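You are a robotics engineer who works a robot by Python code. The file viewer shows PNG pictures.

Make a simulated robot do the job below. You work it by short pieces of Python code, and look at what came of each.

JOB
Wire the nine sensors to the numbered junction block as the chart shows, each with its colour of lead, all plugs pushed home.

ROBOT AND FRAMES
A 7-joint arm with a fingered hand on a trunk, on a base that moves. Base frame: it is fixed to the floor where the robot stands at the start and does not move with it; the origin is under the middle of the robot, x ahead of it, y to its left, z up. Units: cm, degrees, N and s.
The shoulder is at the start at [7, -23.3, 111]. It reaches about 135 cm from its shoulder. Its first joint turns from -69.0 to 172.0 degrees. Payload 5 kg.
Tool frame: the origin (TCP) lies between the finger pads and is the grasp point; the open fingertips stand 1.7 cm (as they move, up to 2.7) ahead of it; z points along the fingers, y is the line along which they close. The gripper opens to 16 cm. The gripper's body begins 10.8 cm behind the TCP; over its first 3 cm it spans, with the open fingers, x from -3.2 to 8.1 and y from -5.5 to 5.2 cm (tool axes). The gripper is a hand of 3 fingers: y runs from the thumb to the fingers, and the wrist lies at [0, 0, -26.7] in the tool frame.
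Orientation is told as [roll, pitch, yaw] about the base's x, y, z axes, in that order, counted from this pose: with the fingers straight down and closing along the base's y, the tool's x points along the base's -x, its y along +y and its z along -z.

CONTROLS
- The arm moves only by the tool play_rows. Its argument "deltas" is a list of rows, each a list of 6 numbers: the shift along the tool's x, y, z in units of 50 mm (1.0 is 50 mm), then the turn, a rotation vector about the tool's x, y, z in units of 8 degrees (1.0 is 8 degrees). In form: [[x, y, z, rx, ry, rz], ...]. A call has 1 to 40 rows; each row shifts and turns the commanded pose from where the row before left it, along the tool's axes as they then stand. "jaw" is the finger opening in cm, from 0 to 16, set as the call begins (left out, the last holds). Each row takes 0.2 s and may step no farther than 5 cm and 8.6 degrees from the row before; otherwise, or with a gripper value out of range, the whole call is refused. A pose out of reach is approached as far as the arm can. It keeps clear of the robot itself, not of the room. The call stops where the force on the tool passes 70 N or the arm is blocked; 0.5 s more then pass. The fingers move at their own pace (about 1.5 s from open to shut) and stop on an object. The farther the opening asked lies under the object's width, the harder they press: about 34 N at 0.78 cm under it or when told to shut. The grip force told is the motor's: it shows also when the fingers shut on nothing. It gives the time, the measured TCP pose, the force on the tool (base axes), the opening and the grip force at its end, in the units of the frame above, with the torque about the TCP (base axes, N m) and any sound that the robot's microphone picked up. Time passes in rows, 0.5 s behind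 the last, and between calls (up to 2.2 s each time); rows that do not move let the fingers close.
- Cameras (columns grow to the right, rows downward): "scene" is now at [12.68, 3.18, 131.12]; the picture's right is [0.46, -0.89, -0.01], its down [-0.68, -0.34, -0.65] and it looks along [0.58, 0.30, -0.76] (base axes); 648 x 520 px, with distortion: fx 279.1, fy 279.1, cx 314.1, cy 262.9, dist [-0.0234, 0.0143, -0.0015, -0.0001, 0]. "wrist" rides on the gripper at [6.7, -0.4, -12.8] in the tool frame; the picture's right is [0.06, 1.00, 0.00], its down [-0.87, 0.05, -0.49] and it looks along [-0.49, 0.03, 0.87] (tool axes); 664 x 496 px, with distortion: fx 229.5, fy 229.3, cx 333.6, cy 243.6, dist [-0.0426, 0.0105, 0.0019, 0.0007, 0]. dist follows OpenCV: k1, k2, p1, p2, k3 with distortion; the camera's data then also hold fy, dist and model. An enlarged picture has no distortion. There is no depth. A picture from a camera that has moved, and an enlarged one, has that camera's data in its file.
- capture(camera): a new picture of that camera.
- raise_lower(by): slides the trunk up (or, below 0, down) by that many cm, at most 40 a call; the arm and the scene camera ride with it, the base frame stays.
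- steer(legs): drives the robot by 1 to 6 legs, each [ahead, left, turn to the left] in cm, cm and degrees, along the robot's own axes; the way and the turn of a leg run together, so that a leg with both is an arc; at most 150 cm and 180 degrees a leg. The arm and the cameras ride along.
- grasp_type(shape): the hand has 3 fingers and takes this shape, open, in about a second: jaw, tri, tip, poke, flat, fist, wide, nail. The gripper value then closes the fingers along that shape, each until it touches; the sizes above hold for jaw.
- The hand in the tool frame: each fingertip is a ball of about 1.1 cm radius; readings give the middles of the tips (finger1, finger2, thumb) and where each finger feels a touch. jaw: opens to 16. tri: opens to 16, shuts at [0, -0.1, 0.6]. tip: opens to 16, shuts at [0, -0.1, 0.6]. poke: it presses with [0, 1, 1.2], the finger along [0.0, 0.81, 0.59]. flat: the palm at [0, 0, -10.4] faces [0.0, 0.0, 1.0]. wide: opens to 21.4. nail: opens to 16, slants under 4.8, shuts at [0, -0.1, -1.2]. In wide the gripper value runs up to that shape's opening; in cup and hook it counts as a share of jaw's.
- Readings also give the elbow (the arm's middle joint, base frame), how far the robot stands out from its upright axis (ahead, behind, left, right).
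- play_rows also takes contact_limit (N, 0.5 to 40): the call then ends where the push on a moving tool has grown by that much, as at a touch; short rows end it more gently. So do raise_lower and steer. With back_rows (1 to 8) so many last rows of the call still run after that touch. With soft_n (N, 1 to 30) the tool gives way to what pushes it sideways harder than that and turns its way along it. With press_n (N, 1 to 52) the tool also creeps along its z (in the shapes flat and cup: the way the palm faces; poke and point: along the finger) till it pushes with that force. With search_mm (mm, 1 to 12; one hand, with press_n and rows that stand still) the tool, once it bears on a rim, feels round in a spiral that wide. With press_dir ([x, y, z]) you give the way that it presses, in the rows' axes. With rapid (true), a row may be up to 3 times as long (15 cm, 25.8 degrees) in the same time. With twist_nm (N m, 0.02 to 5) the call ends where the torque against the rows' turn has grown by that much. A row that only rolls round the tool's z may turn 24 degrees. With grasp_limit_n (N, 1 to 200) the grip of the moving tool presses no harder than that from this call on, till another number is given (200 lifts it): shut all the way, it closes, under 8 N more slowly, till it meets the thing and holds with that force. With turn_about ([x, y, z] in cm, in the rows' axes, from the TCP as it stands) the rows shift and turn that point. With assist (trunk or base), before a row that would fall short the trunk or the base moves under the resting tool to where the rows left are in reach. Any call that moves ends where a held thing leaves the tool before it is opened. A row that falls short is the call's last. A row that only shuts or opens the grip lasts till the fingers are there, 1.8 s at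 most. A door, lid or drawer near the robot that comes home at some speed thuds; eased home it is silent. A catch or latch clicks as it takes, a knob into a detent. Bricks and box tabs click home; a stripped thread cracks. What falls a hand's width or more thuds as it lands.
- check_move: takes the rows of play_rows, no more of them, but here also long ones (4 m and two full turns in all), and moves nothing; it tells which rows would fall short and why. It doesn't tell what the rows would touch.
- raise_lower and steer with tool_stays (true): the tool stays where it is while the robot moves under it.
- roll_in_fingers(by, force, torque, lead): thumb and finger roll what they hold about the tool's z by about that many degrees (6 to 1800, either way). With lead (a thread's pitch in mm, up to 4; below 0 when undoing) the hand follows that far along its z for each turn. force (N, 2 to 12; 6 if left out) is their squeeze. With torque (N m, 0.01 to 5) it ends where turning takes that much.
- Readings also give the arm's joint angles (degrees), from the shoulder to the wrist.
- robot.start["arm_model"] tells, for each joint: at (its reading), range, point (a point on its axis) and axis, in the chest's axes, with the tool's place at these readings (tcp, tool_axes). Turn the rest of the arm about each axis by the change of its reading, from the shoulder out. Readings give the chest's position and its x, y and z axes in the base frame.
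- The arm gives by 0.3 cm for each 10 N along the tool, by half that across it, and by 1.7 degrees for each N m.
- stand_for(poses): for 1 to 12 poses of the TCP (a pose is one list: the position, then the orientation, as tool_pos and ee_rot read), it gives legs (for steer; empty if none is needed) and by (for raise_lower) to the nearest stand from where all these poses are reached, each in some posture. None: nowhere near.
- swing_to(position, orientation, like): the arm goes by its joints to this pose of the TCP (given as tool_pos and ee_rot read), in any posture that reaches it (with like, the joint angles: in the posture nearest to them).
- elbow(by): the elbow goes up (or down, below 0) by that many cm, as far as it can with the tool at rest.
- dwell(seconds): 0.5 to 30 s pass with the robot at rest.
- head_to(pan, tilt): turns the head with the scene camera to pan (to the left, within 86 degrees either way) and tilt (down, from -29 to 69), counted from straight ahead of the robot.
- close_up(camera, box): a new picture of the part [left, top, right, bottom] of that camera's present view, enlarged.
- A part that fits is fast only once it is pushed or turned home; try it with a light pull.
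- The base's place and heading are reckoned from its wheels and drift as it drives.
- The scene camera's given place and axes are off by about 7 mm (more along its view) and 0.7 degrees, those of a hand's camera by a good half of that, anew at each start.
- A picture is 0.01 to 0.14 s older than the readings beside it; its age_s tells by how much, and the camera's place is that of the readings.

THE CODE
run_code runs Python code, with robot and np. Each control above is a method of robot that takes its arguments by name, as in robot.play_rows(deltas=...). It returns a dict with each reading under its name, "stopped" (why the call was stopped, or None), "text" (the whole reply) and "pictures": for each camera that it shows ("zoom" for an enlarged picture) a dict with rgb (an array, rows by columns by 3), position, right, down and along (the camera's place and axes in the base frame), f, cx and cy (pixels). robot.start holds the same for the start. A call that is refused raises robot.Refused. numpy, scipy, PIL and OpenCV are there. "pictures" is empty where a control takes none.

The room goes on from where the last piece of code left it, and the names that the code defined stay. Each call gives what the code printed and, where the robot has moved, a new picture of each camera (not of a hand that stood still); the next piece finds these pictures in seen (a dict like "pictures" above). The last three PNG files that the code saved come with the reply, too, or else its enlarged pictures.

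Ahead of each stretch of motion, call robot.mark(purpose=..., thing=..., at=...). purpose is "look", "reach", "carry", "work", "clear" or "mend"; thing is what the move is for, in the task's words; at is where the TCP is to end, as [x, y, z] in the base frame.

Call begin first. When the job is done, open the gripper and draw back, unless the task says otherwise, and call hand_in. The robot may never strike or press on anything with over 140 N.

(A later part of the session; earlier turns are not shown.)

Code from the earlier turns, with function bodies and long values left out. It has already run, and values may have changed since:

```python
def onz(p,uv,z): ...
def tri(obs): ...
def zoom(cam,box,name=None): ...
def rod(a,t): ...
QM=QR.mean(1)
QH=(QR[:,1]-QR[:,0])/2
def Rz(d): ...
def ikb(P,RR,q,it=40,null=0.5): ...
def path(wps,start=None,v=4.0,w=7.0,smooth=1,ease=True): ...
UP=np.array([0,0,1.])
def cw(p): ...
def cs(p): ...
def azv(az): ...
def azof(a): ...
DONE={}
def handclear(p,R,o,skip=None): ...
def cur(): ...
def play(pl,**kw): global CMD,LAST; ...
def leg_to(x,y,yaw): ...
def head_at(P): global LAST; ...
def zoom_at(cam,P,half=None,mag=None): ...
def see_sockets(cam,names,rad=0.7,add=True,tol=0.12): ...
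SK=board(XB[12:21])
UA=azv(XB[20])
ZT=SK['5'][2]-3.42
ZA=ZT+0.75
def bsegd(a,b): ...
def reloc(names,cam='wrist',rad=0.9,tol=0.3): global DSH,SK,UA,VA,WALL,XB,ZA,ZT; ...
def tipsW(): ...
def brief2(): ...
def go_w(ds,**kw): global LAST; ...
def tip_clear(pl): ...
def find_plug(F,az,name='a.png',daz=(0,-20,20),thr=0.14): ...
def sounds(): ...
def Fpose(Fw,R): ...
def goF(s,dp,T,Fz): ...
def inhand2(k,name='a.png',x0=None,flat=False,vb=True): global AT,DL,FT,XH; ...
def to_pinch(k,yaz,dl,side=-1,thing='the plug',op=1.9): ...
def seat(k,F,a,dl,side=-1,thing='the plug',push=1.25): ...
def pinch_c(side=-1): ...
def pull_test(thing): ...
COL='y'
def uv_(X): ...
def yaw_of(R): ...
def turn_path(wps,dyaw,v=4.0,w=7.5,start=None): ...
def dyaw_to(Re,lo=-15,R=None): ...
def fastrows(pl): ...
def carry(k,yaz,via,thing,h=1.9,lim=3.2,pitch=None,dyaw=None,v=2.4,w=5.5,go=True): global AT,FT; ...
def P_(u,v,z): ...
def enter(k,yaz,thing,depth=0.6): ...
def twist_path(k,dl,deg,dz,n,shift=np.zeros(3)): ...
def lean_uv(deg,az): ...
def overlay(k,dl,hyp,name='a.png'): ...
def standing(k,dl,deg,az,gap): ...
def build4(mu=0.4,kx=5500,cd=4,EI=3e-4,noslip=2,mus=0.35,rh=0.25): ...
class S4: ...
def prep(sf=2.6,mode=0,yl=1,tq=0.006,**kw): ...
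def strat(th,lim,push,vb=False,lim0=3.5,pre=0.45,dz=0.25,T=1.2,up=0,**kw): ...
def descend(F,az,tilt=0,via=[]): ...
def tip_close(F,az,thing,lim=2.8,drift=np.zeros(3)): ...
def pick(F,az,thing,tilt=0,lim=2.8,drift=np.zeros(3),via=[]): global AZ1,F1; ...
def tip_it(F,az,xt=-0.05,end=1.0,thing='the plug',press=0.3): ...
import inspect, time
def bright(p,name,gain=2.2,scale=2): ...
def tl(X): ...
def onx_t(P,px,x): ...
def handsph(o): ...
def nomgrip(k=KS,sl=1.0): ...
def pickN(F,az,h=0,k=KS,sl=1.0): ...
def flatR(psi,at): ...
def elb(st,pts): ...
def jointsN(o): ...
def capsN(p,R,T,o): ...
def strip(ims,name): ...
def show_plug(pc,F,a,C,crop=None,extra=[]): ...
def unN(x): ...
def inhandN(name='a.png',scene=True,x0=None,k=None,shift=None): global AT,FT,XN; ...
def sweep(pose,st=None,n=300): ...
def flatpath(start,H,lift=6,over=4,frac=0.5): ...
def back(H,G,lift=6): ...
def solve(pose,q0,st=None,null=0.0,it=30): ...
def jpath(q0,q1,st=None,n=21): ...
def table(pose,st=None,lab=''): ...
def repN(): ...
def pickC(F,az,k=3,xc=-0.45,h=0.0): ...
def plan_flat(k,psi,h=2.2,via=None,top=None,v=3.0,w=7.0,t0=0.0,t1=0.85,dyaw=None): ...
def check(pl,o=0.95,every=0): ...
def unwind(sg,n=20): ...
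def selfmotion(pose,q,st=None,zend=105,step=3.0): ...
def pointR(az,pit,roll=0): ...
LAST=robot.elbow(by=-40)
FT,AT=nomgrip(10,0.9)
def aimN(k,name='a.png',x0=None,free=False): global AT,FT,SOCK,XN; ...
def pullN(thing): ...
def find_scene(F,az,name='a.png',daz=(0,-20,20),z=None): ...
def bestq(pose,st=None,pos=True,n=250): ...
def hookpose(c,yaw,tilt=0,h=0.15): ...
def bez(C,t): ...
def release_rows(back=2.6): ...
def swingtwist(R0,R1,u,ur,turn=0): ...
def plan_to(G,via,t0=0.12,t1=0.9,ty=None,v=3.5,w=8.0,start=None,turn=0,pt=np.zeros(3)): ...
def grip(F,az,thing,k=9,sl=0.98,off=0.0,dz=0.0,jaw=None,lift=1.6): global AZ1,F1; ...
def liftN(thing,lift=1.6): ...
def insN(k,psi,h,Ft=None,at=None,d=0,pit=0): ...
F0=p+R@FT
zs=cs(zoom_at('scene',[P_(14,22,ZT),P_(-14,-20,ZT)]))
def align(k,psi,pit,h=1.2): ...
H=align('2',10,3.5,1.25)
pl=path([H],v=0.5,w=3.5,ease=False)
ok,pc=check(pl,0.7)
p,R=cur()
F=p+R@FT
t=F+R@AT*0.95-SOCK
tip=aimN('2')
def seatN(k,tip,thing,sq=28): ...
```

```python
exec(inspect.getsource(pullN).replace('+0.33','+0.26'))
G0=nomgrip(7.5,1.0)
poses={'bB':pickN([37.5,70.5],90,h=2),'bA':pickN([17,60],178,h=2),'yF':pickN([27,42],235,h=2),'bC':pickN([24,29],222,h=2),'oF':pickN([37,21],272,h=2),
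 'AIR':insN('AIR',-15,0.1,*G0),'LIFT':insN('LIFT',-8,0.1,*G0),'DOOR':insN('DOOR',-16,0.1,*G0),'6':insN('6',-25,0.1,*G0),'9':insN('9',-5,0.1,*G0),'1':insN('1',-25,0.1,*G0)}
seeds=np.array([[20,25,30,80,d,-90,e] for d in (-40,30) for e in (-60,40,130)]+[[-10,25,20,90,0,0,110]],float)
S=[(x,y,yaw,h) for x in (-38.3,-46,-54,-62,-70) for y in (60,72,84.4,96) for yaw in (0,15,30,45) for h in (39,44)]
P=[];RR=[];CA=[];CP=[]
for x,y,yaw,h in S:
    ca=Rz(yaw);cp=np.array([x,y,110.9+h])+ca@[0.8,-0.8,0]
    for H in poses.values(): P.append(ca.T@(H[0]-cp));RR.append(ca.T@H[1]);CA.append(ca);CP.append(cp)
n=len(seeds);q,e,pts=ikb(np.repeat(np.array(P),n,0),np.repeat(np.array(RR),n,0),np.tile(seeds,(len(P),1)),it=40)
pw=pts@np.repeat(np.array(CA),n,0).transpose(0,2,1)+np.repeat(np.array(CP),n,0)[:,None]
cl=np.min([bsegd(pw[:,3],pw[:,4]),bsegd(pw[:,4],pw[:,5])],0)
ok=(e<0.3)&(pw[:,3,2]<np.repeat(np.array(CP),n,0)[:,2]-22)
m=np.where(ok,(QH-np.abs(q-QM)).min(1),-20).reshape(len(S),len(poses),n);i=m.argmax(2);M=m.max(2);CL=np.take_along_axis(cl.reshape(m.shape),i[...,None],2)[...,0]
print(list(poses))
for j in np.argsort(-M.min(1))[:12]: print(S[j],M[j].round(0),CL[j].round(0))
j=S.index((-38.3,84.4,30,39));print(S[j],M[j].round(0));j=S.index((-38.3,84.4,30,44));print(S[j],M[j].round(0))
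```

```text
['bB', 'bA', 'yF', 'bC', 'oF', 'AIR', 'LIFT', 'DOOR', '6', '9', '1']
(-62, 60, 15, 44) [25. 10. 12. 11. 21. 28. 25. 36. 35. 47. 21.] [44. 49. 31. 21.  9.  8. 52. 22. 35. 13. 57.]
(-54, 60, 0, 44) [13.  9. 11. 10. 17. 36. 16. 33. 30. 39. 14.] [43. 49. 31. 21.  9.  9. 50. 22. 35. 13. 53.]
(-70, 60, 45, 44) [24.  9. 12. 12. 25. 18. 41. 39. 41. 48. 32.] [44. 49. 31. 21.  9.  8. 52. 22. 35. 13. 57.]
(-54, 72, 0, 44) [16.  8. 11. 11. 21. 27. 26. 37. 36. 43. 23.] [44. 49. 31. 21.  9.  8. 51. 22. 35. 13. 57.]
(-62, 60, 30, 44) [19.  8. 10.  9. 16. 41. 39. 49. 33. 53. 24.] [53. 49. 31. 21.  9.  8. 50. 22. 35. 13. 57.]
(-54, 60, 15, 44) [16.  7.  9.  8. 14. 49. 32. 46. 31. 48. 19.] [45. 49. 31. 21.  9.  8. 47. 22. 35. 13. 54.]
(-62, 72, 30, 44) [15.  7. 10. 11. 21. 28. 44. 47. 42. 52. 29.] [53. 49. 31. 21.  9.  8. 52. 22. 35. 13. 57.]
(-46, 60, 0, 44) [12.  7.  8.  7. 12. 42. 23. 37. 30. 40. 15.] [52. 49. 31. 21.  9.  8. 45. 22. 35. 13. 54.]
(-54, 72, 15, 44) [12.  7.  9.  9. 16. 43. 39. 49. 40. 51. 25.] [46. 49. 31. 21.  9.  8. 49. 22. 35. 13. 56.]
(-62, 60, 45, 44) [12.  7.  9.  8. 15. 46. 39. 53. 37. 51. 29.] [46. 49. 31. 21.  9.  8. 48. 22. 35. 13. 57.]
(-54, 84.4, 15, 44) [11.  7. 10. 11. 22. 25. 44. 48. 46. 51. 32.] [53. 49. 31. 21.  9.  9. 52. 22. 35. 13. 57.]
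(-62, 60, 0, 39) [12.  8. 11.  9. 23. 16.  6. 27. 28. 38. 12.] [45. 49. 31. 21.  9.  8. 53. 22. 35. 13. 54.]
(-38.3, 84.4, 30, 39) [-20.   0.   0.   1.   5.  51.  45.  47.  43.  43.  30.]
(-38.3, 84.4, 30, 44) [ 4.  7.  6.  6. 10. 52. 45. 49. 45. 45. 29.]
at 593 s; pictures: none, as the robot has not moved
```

```python
pl0=release_rows(3.0);s0=pl0[-1]
G=(P_(-13,14,99),pointR(10,28,15));pl=pl0+plan_to(G,[s0[0]+UP*5-UA*1.5],start=s0,t0=0.1,t1=1.0)[1:];ok,pc=check(pl,2.5);assert ok
robot.mark(purpose='clear',thing='yellow plug in port 2',at=list(map(float,G[0])))
play(pl,jaw=2.5,grasp_limit_n=200)
robot.mark(purpose='reach',thing='step back for the leads at the front',at=list(map(float,G[0]+[-20,-6,5])))
LAST=robot.raise_lower(by=4.6);print(LAST['stopped'])
LAST=robot.steer(legs=[leg_to(-58,77,20)]);brief2();print(LAST['robot x, y, heading'],LAST['joint angles'],LAST['elbow'])
head_at([42,42,86])
EP=6;see_sockets('scene',['GATE','LIFT','CLAMP','DOOR','FEEDER','AIR','1','3','4','5','6','8','9'],rad=0.9,tol=0.3);reloc(['GATE','LIFT','CLAMP','1','3'],rad=0.9)
zs=cs(zoom_at('scene',[[15,72,ZT],[42,74,ZT],[18,22,ZT],[42,18,ZT]]));bright(zs,'c.png',1.1,2.0)
```

```text
10 rows {'table': 0.84, 'wall': 24.9, 'sens': 5.15, 'block': 0.16, 'chart': 31.78, 'plugs': 0.56} | every row is in reach
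t 596.2 stop None pos [43.08 59.04 99.25] err [-0.   -0.07  0.25] ang 0.6 F [-0.2, -0.6, 0.1] open 2.51 grip 0.2 q [-10.8, -1.3, 49.9, 124.5, -43.6, -44.9, 132.1] elb [-26.65, 62.43, 94.09]
    torque: [0.0, 0.01, 0.01] | fingertips: [[1.45, 2.33, -1.09], [-1.49, 2.34, -1.18], [0.02, -2.39, -1.3]] | joints allow a turn about the tool's z of: [40.0, -340.0]
None
t 599.5 None h [21.04 18.58 21.01] p [ 17.09  37.66 103.83] F [0.7, 0.7, -0.3] op 2.51 0.0 tips [[1.45, 2.33, -1.09], [-1.49, 2.34, -1.18], [0.02, -2.39, -1.3]] touch None
[-58.64, 76.69, 19.9] [-10.7, -1.2, 50.0, 124.7, -44.1, -45.3, 132.2] [-50.81, 53.03, 98.6]
scene [('GATE', [-0.16, 0.22], 4378), ('LIFT', [-0.14, 0.23], 6033), ('CLAMP', [-0.12, 0.23], 4729), ('DOOR', [-0.03, 0.24], 3232), ('FEEDER', [-0.01, 0.25], 4725), ('AIR', [0.02, 0.25], 3462), ('1', [-0.12, 0.19], 4612), ('3', [-0.1, 0.2], 3710), ('4', [-0.08, 0.21], 4497), ('5', [-0.06, 0.21], 4099), ('6', [-0.05, 0.22], 3552), ('8', [-0.02, 0.22], 2996), ('9', [-0.01, 0.22], 3228)] kept 13
wrist [('GATE', [0.05, 0.13], 5345), ('LIFT', [0.08, 0.13], 8261), ('CLAMP', [0.12, 0.13], 6704), ('1', [0.1, 0.11], 10361), ('3', [0.14, 0.1], 9525)] kept 5
shift [0.02 0.15 0.  ] board [57.7  46.93 90.01  7.   49.46 45.91 87.4   4.5   7.08] wrist [-0.24  0.01 -0.27 -0.29  0.28  0.4 ]
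at 601 s; pictures: scene, wrist, c.png
```

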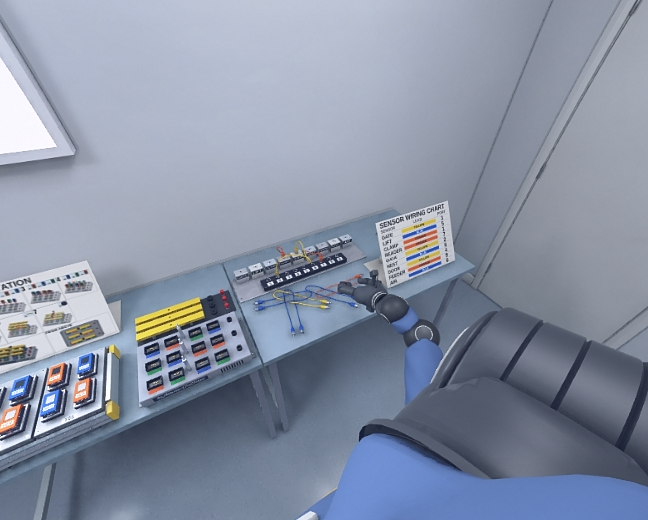

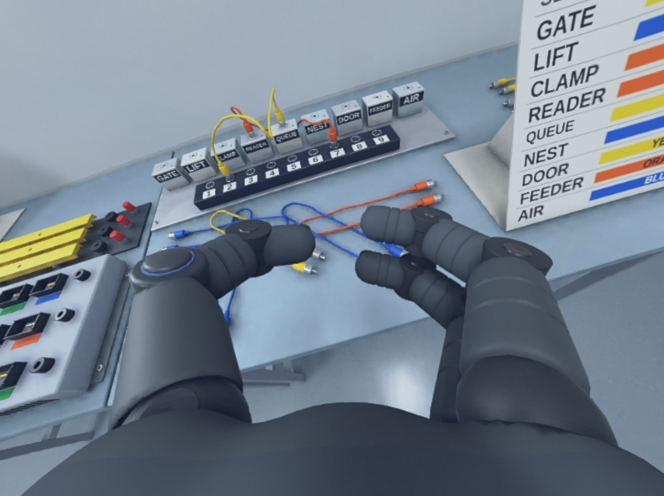

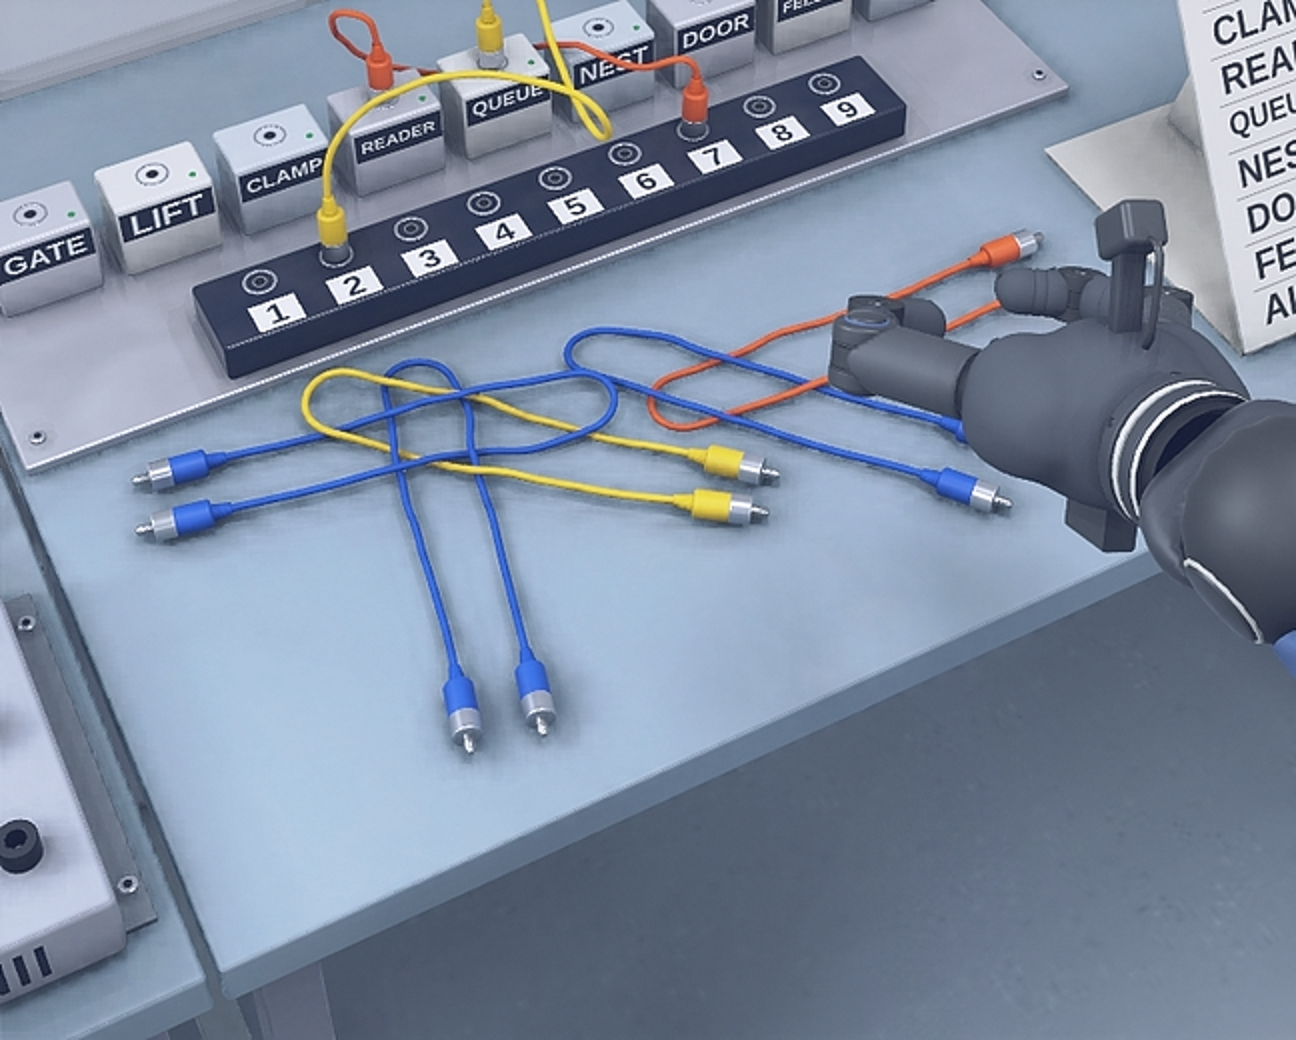

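```python
z1=cs(zoom_at('scene',[[36,66,ZT],[32,42,ZT]]));bright(z1,'b.png',1.1,2.0)
PLG={}
for n,colr,f,t in (('bB1','b',(152,527),(228,510)),('bB2','b',(150,478),(222,459)),('bA1','b',(465,732),(454,665)),('bA2','b',(540,714),(526,646)),('yF1','y',(750,513),(677,499)),('yF2','y',(762,471),(692,453)),('bC1','b',(997,502),(922,474)),('oF2','o',(1030,240),(970,262))):
    COL=colr;f=onz(zs,np.array(f)/2,ZA);t=onz(zs,np.array(t)/2,ZA);print(n,end=' ');F,az,_=find_scene(f,azof(f-t),name=None,daz=(0,));PLG[n]=(F,az)
for px in [(30,470),(500,292),(1068,92)]: print('plate top edge (h .6)',uv_(onz(zs,np.array(px)/2,ZT+0.6)))
for px in [(228,350),(905,103),(192,286)]: print('block top',uv_(onz(zs,np.array(px)/2,ZT+3.4)))
for px in [(1046,152),(1245,352),(222,972),(1150,552),(60,600)]: print('table level',uv_(onz(zs,np.array(px)/2,ZT)))
Wn=cw(zoom_at('wrist',[SK['2']+UP*8,SK['7']+UP*8,SK['QUEUE']+UP*9,SK['5']]));bright(Wn,'a.png',1.1,1.6)
```

```text
bB1 plug [34.55 72.58 84.75] az 86.0 score 0.30 uv [-19.9  28.4]
bB2 plug [37.91 72.08 84.75] az 87.2 score 0.31 uv [-16.6  27.5]
bA1 plug [17.03 61.35 84.75] az 172.1 score 0.28 uv [-38.6  19.4]
bA2 plug [16.74 57.87 84.75] az 172.0 score 0.28 uv [-39.4  16. ]
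yF1 plug [24.78 43.84 84.75] az -119.8 score 0.28 uv [-33.1   1.1]
yF2 plug [26.99 42.35 84.75] az -128.5 score 0.27 uv [-31.1  -0.7]
bC1 plug [21.06 31.96 84.75] az -135.3 score 0.30 uv [-38.3 -10.3]
oF2 plug [37.42 21.45 84.75] az -83.6 score 0.28 uv [-23.3 -22.7]
plate top edge (h .6) [-13.2  32.9]
plate top edge (h .6) [-12.8   5.8]
plate top edge (h .6) [-13.4 -32.5]
block top [-12.6  21.4]
block top [-12.3 -21.2]
block top [-7.1 21.5]
table level [-16.9 -28.5]
table level [-35.6 -28.6]
table level [-44.2  33.5]
table level [-44.4 -15.6]
table level [-21.6  33.9]
at 601 s; pictures: b.png, a.png
```

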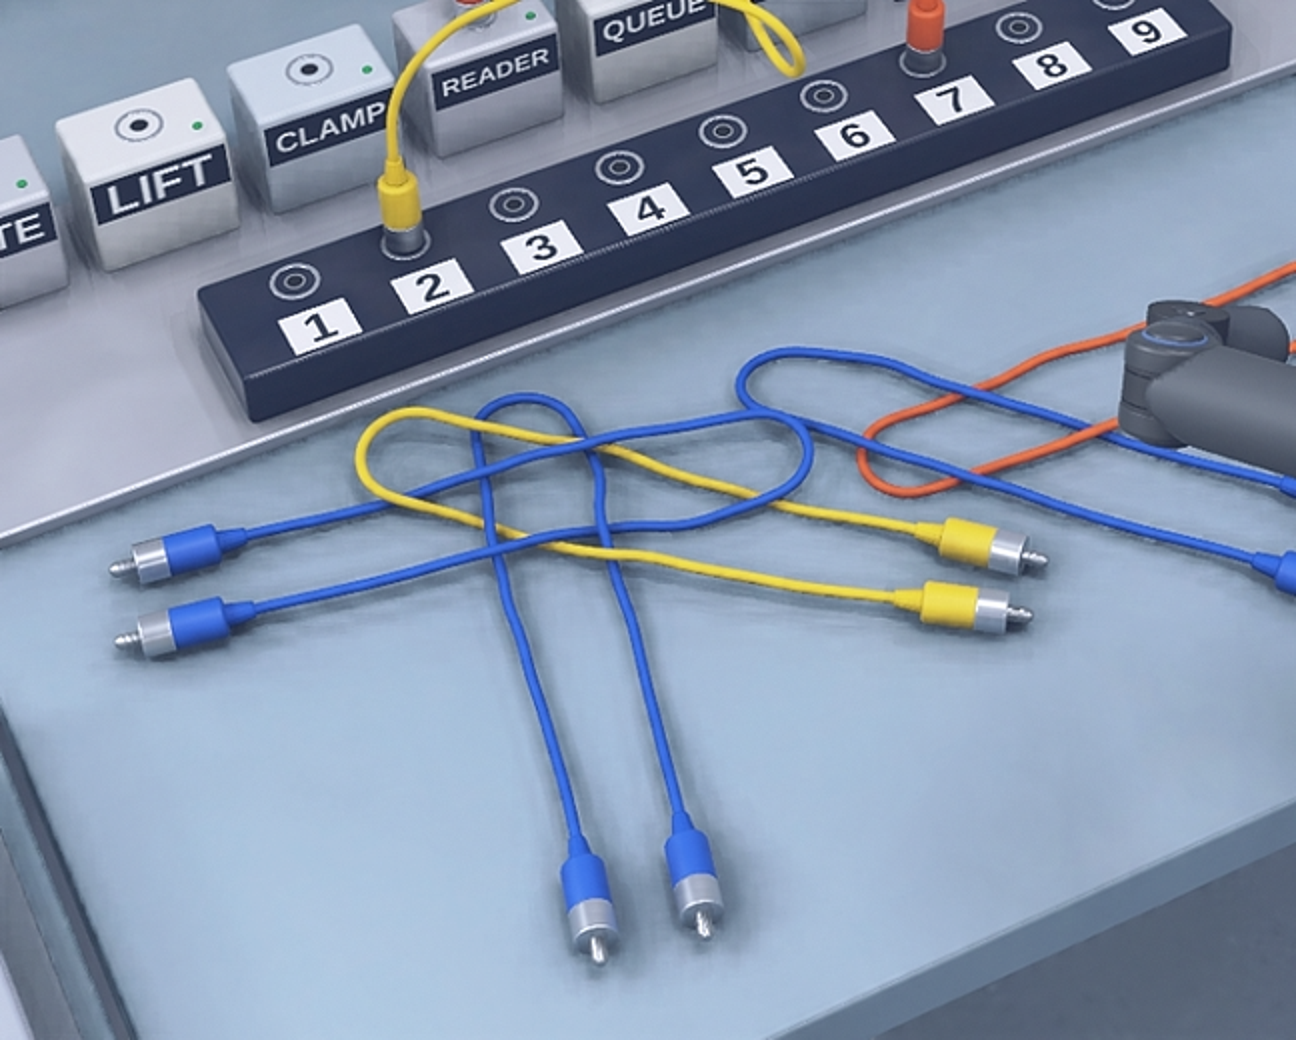

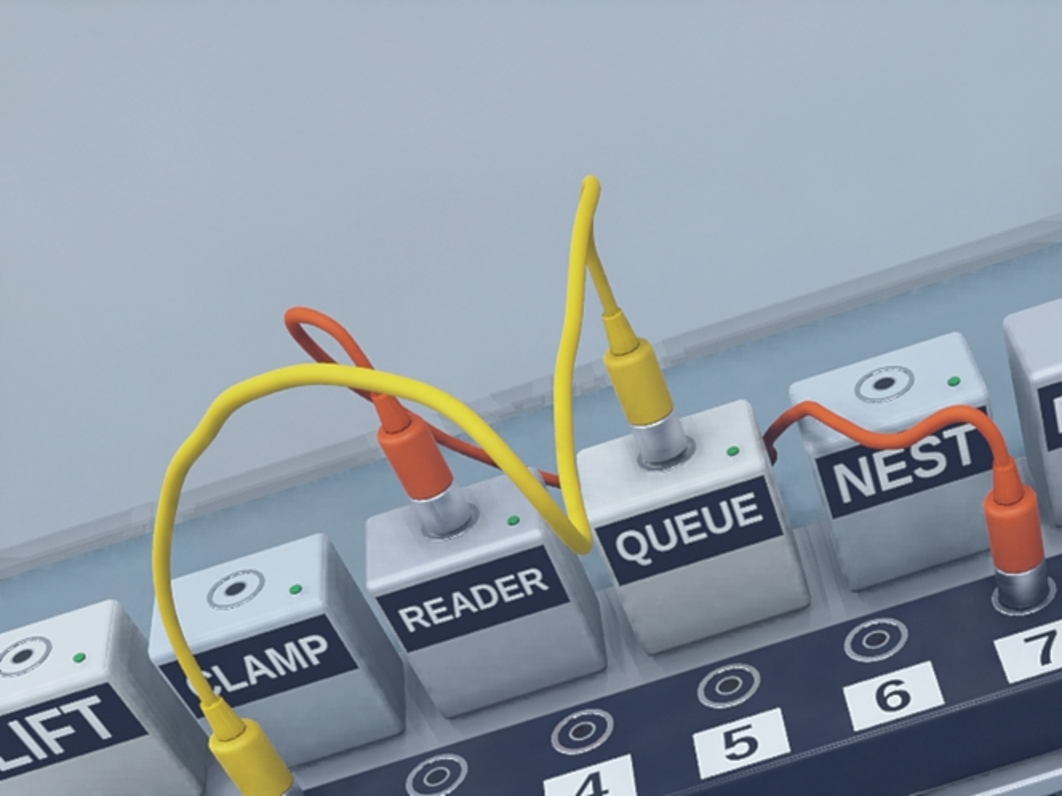

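```python
for a_,b_ in (((585,550),(604,137)),((340,373),(450,75))): t=tri([(Wn,np.array(a_)/1.6),(zs,np.array(b_)/2)]);print(uv_(t[0]),t[0][2],t[1])
COL='b';F1,AZ1=PLG['bC1'];AZ1%=360;l=np.cross(UP,azv(AZ1))
G=pickN(F1-l*3.2,AZ1,h=4.5,k=3);print(G[0],yaw_of(G[1])%360,bestq(G,pos=False))
p,R=cur();pl=plan_to(G,[p*0.5+G[0]*0.5+UP*1.5],t0=0.0,t1=0.95);ok,pc=check(pl,5,every=4)
if ok:
    robot.mark(purpose='reach',thing='right blue lead, first plug, for port 6',at=list(map(float,G[0]-UP*4.5)))
    play(pl,jaw=8.0)
    F1,AZ1=find_plug(F1,AZ1,'a.png',daz=(0,));repN()
    zs=cs(zoom_at('scene',[cur()[0]+UP*5,cur()[0]-UP*5]));bright(zs,'c.png',1.4,1.5)
```

```text
[-16.8   0.9] 97.30576542189932 [0.005, 0.005]
[-8.9  6. ] 98.19791061090784 [0.428, 0.428]
[20.51 35.95 88.33] 317.6861534461251 (5, 28, 174, array([  10.,   11.,   33.,   95.,   12., -110.,   17.]), array([-28.,  49., 101.]))
13 rows {'table': 4.33, 'wall': 48.52, 'sens': 29.09, 'block': 19.02, 'chart': 14.73, 'plugs': 22.34} | every row is in reach
0 [ 17.2  37.6 103.8] [-11.  -1.  50. 124. -43. -45. 132.] e0.0 elb [-51.  52.  99.] ([86.4, 54.2, 49.6, 36.4], 67.9)
4 [ 18.2  37.2 100. ] [-10.  15.  43. 119. -65. -59. 145.] e0.0 elb [-44.  39. 101.] ([75.7, 48.7, 46.1, 33.7], 65.0)
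8 [19.2 36.6 95.2] [-10.  51.  14. 108. -78. -45. 172.] e0.1 elb [-31.  15. 120.] ([67.0, 39.9, 39.1, 29.5], 60.7)
12 [20.3 36.1 89.7] [ 18.  65. -28.  90. -81. -24. 162.] e0.0 elb [-16.  14. 132.] ([60.9, 30.5, 30.1, 25.0], 55.1)
13 [20.5 36.  88.3] [ 22.  66. -34.  88. -79. -22. 160.] e0.0 elb [-15.  14. 133.] ([60.2, 29.3, 28.9, 24.3], 54.0)
t 604.1 stop None pos [20.5  35.85 88.23] err [-0.01 -0.1  -0.1 ] ang 0.2 F [-0.3, -1.0, 0.3] open 8.04 grip 0.1 q [17.8, 63.7, -26.4, 89.2, -82.8, -25.2, 159.7] elb [-16.25, 14.97, 130.37]
    torque: [0.0, -0.02, 0.02] | fingertips: [[1.54, 5.15, 0.69], [-1.49, 5.15, 0.6], [-0.02, -5.16, 0.49]] | joints allow a turn about the tool's z of: [10.0, -330.0]
plug [21.13 31.94 84.75] az -135.3 score 0.25 u -38.1
lateral [ 1.84  2.   -8.37] s [4.12 1.09 2.01] h [3.54 3.64 3.73] skew 3.1
at 604 s; pictures: scene, wrist, a.png, c.png
```

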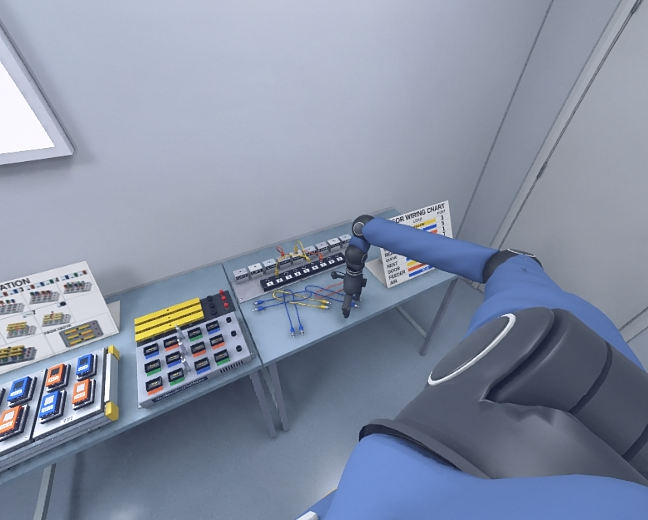

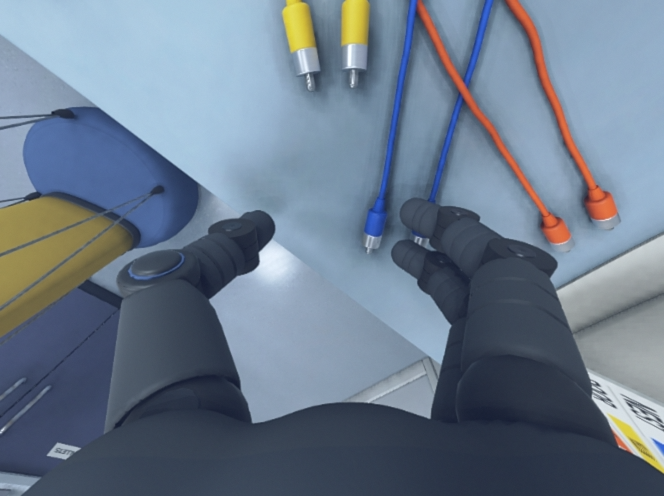

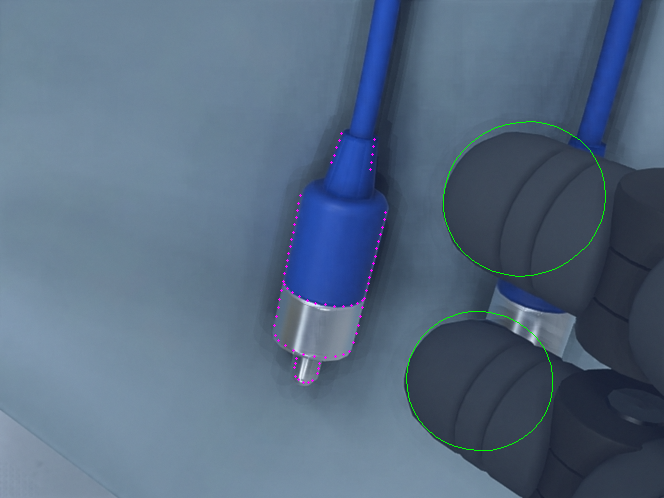

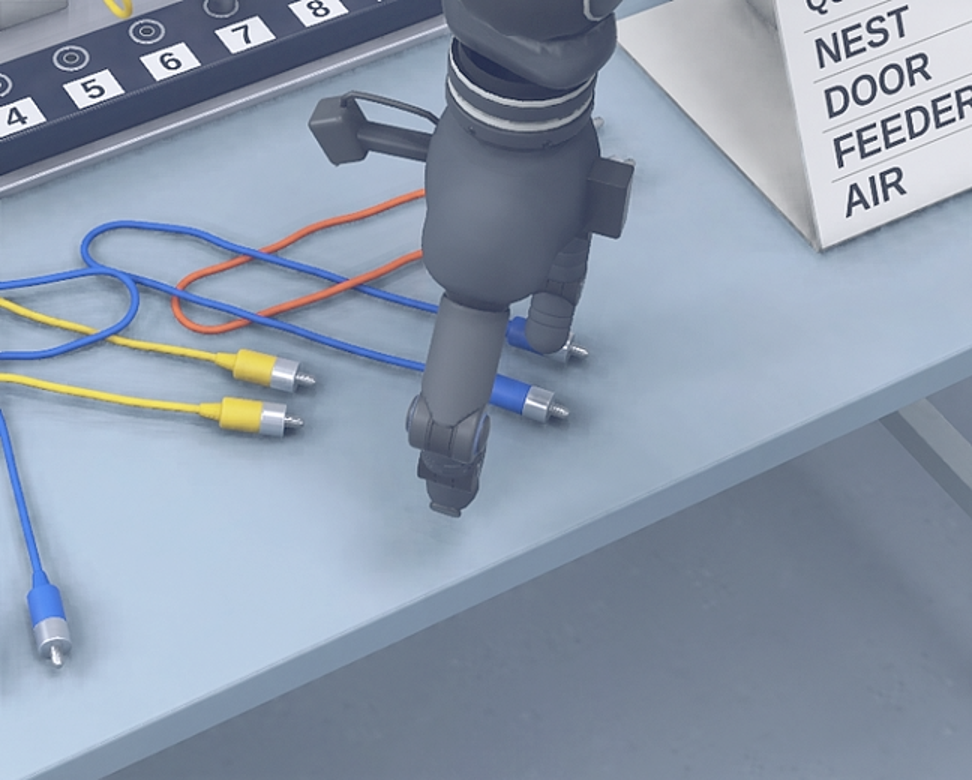

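```python
def part(F,az,side,gap,thing,extra=0.3,h=1.38):
    """side +1: the twin is on the fingers' side; -1: on the thumb's side"""
    a=azv(az);l=np.cross(UP,a);T=tipsW();dg=T[:2].mean(0) if side>0 else T[2];p,R=cur()
    d=l*(side*gap/2-(dg-F)@l)+a*(-(T[1]-F)@a-1.0);dz=(T[:2,2].min() if side>0 else T[2,2]-0.12)-ZT-h
    sh=-((p+d-F)@l)+side*extra;print('shift %.1f'%sh)
    robot.mark(purpose='work',thing='part '+thing+' from its twin',at=list(map(float,p+d-UP*dz+l*sh)))
    rows=[d-UP*max(dz-1.4,0.1),-UP*0.8,-UP*(dz-0.8-max(dz-1.4,0.1))]+[l*sh*k for k in (0.15,0.25,0.25,0.22,0.13)]
    go_w(rows,contact_limit=8);brief2()
    if LAST['stopped']: return False
    go_w([-l*side*extra*0.5,-l*side*extra*0.5,0*UP],jaw=2.3);brief2();return True
F2,A2=find_plug(F1+l*3.5+azv(AZ1)*0.0,AZ1,'b.png',daz=(0,),thr=0.0);print((F2-F1)@l)
if part(F1,AZ1,+1,3.4,'the blue plug'):
    F1,AZ1=find_plug(F1,AZ1,'a.png');repN()
```

```text
plug [25.65 32.01 84.75] az -139.0 score 0.06 u -33.6
3.129267189408215
shift 3.7
t 607.5 None h [1.33 1.41 1.5 ] p [22.87 33.54 86.  ] F [-0.8, 0.8, 0.9] op 8.04 0.2 tips [[1.54, 5.15, 0.69], [-1.49, 5.15, 0.6], [-0.02, -5.16, 0.49]] touch None
t 609.2 None h [3.34 3.35 3.55] p [22.6  33.63 86.26] F [0.0, -0.4, -0.1] op 3.06 6.7 tips [[1.51, 2.38, -1.07], [-1.56, 2.37, -1.08], [0.0, -3.07, -1.29]] touch None
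plug [20.69 31.14 84.75] az -134.3 score 0.23 u -38.7
lateral [ 1.95  2.05 -3.44] s [4.7  1.63 2.99] h [3.34 3.35 3.55] skew 2.1
at 611 s; pictures: scene, wrist, b.png, a.png
```

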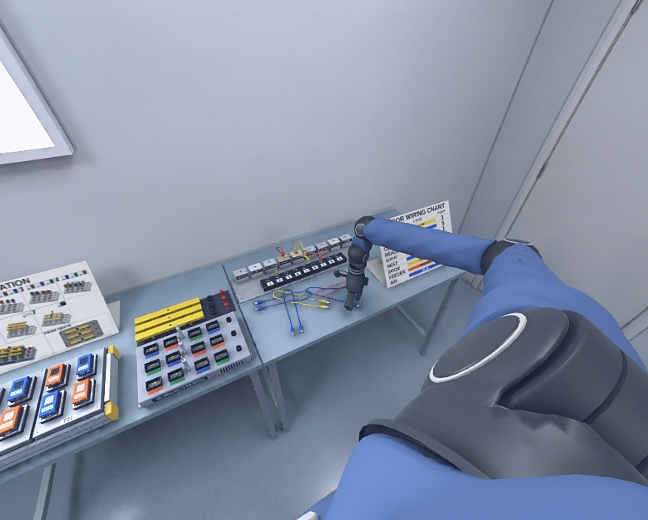

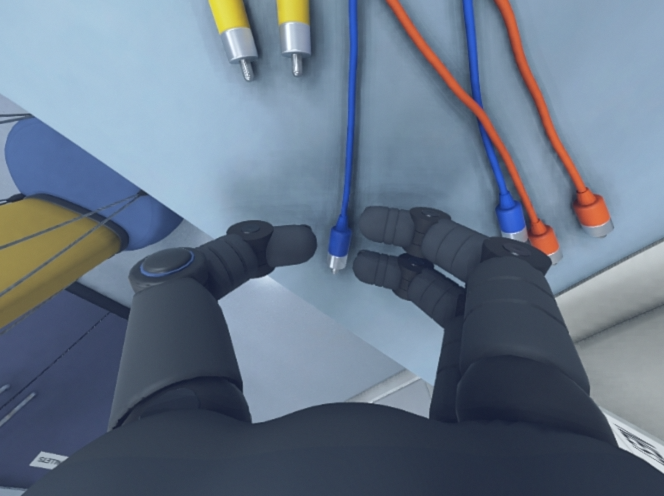

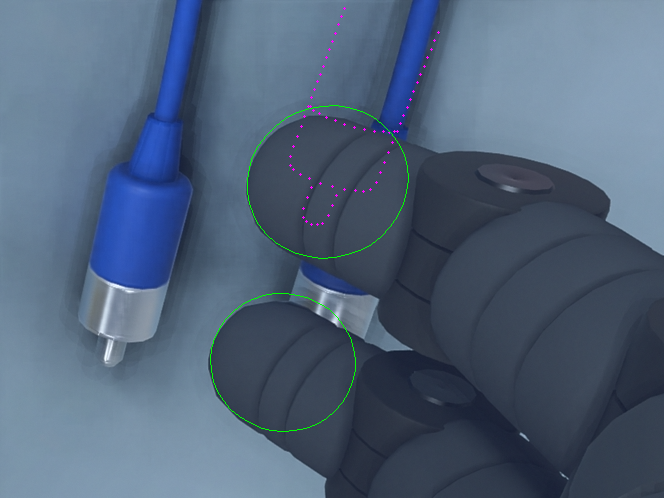

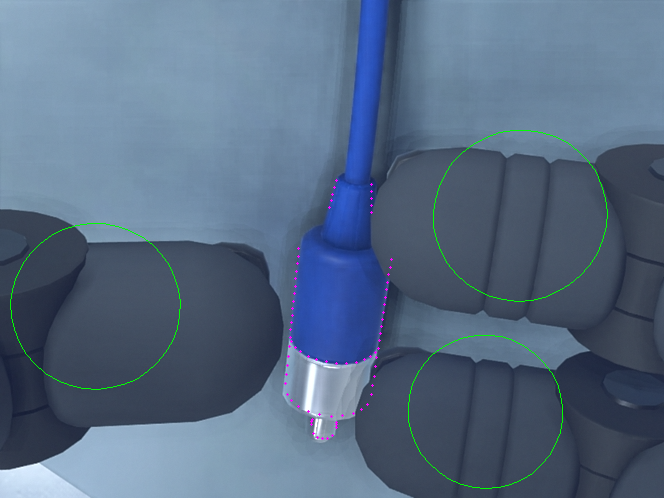

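```python
print(grip(F1,AZ1,'right blue lead, first plug'))
zs=cs(zoom_at('scene',[[15,72,ZT],[42,74,ZT],[18,22,ZT],[42,18,ZT]]));bright(zs,'c.png',1.1,1.6)
```

```text
lateral [ 1.73  2.24 -2.4 ] s [4.09 1.1  1.99] h [1.19 1.2  1.33] skew 8.7
  F [-0.5, 0.0, 0.0] None None
plug [20.62 31.06 84.75] az -135.0 score 0.25 u -38.8
  pressed h [1.05 1.05 1.13] [0.0, 1.2, 4.1] [True, True, True]
t 614.5 None h [1.06 1.09 1.18] p [22.04 32.82 83.9 ] F [0.42, 0.0, 3.64] op 0.97 4.8 tips [[1.51, 1.46, -1.22], [-1.47, 1.41, -1.25], [0.02, -1.73, -1.33]] touch [[1.51, 0.85, -0.57], [-1.53, 0.87, -0.65], [-0.08, -1.04, -0.88]]
plug [20.53 31.13 84.75] az -130.7 score 0.21 u -38.8
lateral [ 1.36  1.57 -1.69] s [3.9  0.93 2.13] h [1.06 1.09 1.18] skew 5.1
t 616.3 None h [2.53 2.54 2.74] p [21.98 32.78 85.36] F [-0.1, 0.2, -0.6] op 0.83 14.8 tips [[1.52, 1.34, -1.19], [-1.52, 1.43, -1.2], [-0.05, -1.57, -1.39]] touch [[1.42, 0.45, -1.07], [-1.4, 0.59, -1.1], [-0.11, -0.73, -1.23]]
in hand: s2 1.00 y 0.01 z -0.75 skew 5.7 pitch 2.1 shift [-0.02 -0.01] score 0.32 | tip [-3.3  -0.31 -0.87]
True
at 617 s; pictures: scene, wrist, b.png, a.png, c.png
```

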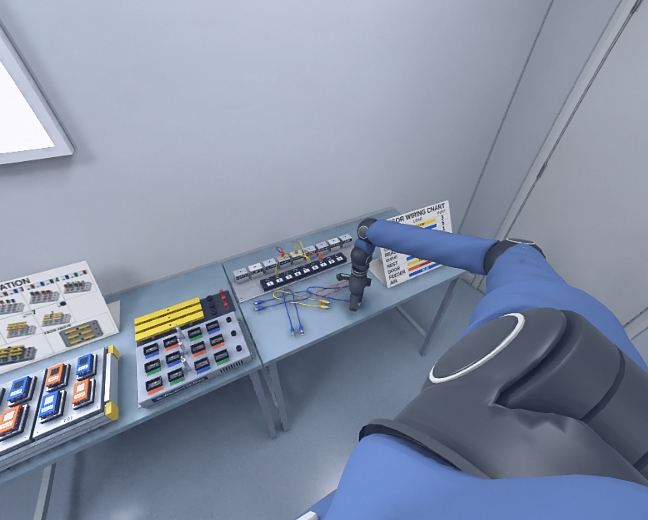

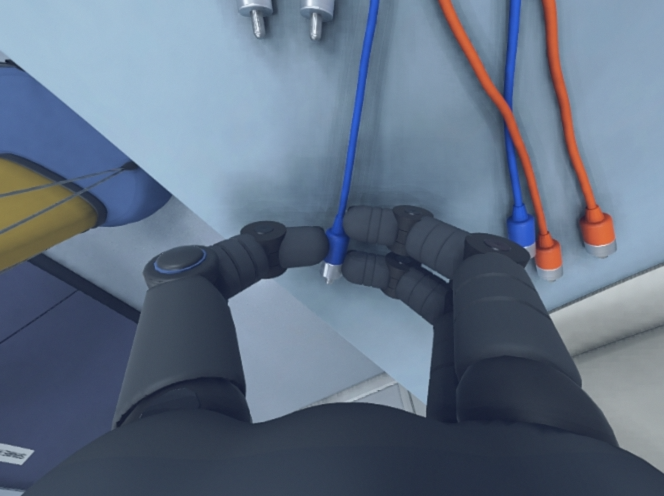

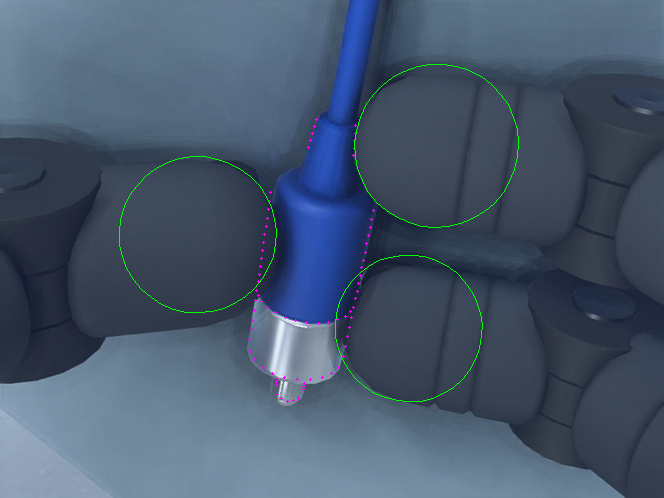

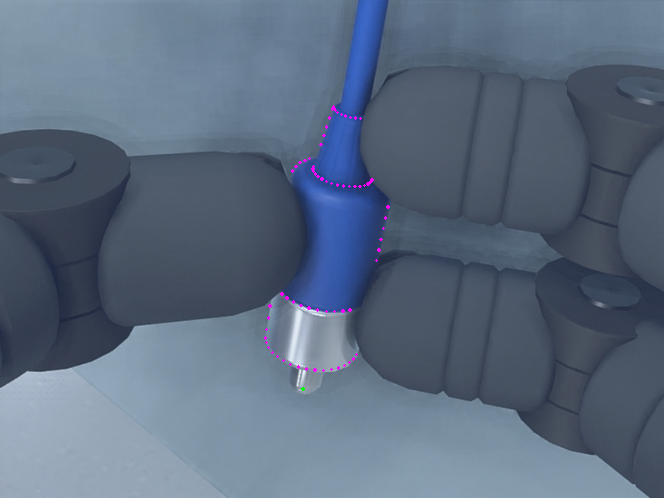

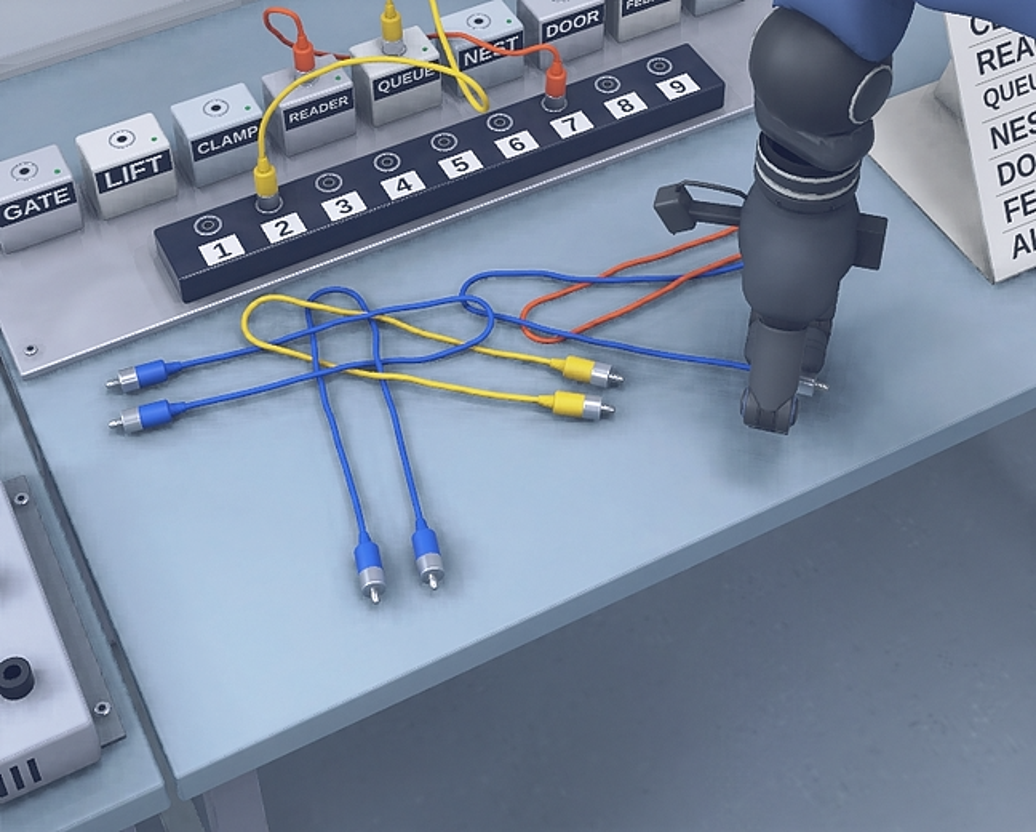

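```python
for psi in (-30,-26,-22): print(psi,handclear(*insN('6',psi,0.08,pit=2),0.7),handclear(*insN('6',psi,0.08,pit=2),2.0)['plugs'])
H=insN('6',-25,2.2,pit=2.5);p,R=cur();F0=p+R@FT
M=Fpose(P_(-15,-7,92.3),H[1])
pl=plan_to(M,[F0+UP*7,P_(-34,-12,96),P_(-22,-11,95)],t0=0.05,t1=0.85,pt=FT,v=3.0,w=7.5)
ok,pc=check(pl,0.7,every=4);print(tip_clear(pl))
assert ok and min(v for k,v in pc.items() if k!='wall')>0.3
robot.mark(purpose='carry',thing='blue plug to port 6',at=list(map(float,H[0])))
play(pl);brief2()
if not LAST['stopped']: inhandN(x0=XN)
def view(name='c.png',pts=None,sc=1.8):
    global zs
    zs=cs(zoom_at('scene',pts or [P_(5,22,92),P_(-30,18,ZT),P_(3,-30,92),P_(-30,-24,ZT)]));bright(zs,name,1.15,sc)
view()
```

```text
-30 {'table': 0.8, 'wall': 23.48, 'sens': 3.73, 'block': 0.19, 'chart': 23.95, 'plugs': 1.08} 1.25
-26 {'table': 0.8, 'wall': 23.77, 'sens': 4.02, 'block': 0.19, 'chart': 23.65, 'plugs': 0.8} 1.0
-22 {'table': 0.8, 'wall': 24.07, 'sens': 4.32, 'block': 0.19, 'chart': 23.37, 'plugs': 0.51} 0.73
19 rows {'table': 1.66, 'wall': 30.56, 'sens': 11.53, 'block': 5.65, 'chart': 12.4, 'plugs': 6.78} | every row is in reach
0 [22.  32.8 85.4] [ 24.  66. -39.  83. -74. -20. 148.] e0.0 elb [-14.  14. 133.] ([59.8, 25.5, 24.7, 20.2], 53.3)
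4 [23.7 32.4 91.9] [ 19.  76. -40.  99. -59. -29. 167.] e0.0 elb [-18.   9. 140.] ([66.5, 34.1, 31.9, 22.9], 55.5)
8 [27.5 32.  95.3] [  3.  78. -32. 107. -29. -49. 171.] e0.0 elb [-21.   7. 141.] ([70.4, 38.9, 36.4, 23.9], 55.4)
12 [32.5 32.3 96.9] [ -3.  68. -36. 103.  31. -53. 139.] e0.0 elb [-24.   9. 131.] ([67.5, 38.8, 36.1, 23.2], 52.8)
16 [38.5 34.3 96.6] [  4.  50. -38.  86.  59. -29. 131.] e0.0 elb [-24.  20. 117.] ([60.0, 36.2, 32.8, 23.0], 47.6)
19 [44.5 37.9 94.7] [ 10.  43. -36.  76.  55. -24. 130.] e0.0 elb [-21.  26. 113.] ([56.4, 36.2, 33.2, 26.2], 41.2)
12.3
t 621.0 stop None pos [44.48 38.06 94.68] err [-0.01  0.17  0.03] ang 0.2 F [0.8, 0.9, -0.9] open 0.69 grip 14.7 q [14.6, 47.3, -48.6, 76.0, 59.8, -29.8, 135.1] elb [-18.5, 24.58, 116.41]
    torque: [-0.01, 0.02, 0.0] | fingertips: [[1.49, 1.2, -1.32], [-1.59, 1.29, -1.28], [0.03, -1.53, -1.42]] | touch: [[1.31, 0.54, -0.45], [-1.44, 0.58, -1.02], [-0.22, -0.66, -0.8]] | joints allow a turn about the tool's z of: [110.0, -350.0]
t 621.0 None h [12.28  9.23 10.55] p [44.52 38.12 94.67] F [0.8, 0.9, -0.9] op 0.69 14.7 tips [[1.49, 1.2, -1.32], [-1.59, 1.29, -1.28], [0.03, -1.53, -1.42]] touch [[1.31, 0.54, -0.45], [-1.44, 0.58, -1.02], [-0.22, -0.66, -0.8]]
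in hand: s2 0.84 y 0.02 z -0.75 skew 6.1 pitch 5.6 shift [0.14 0.09] score 0.45 | tip [-3.14 -0.31 -1.05]
at 621 s; pictures: scene, wrist, a.png, c.png
```

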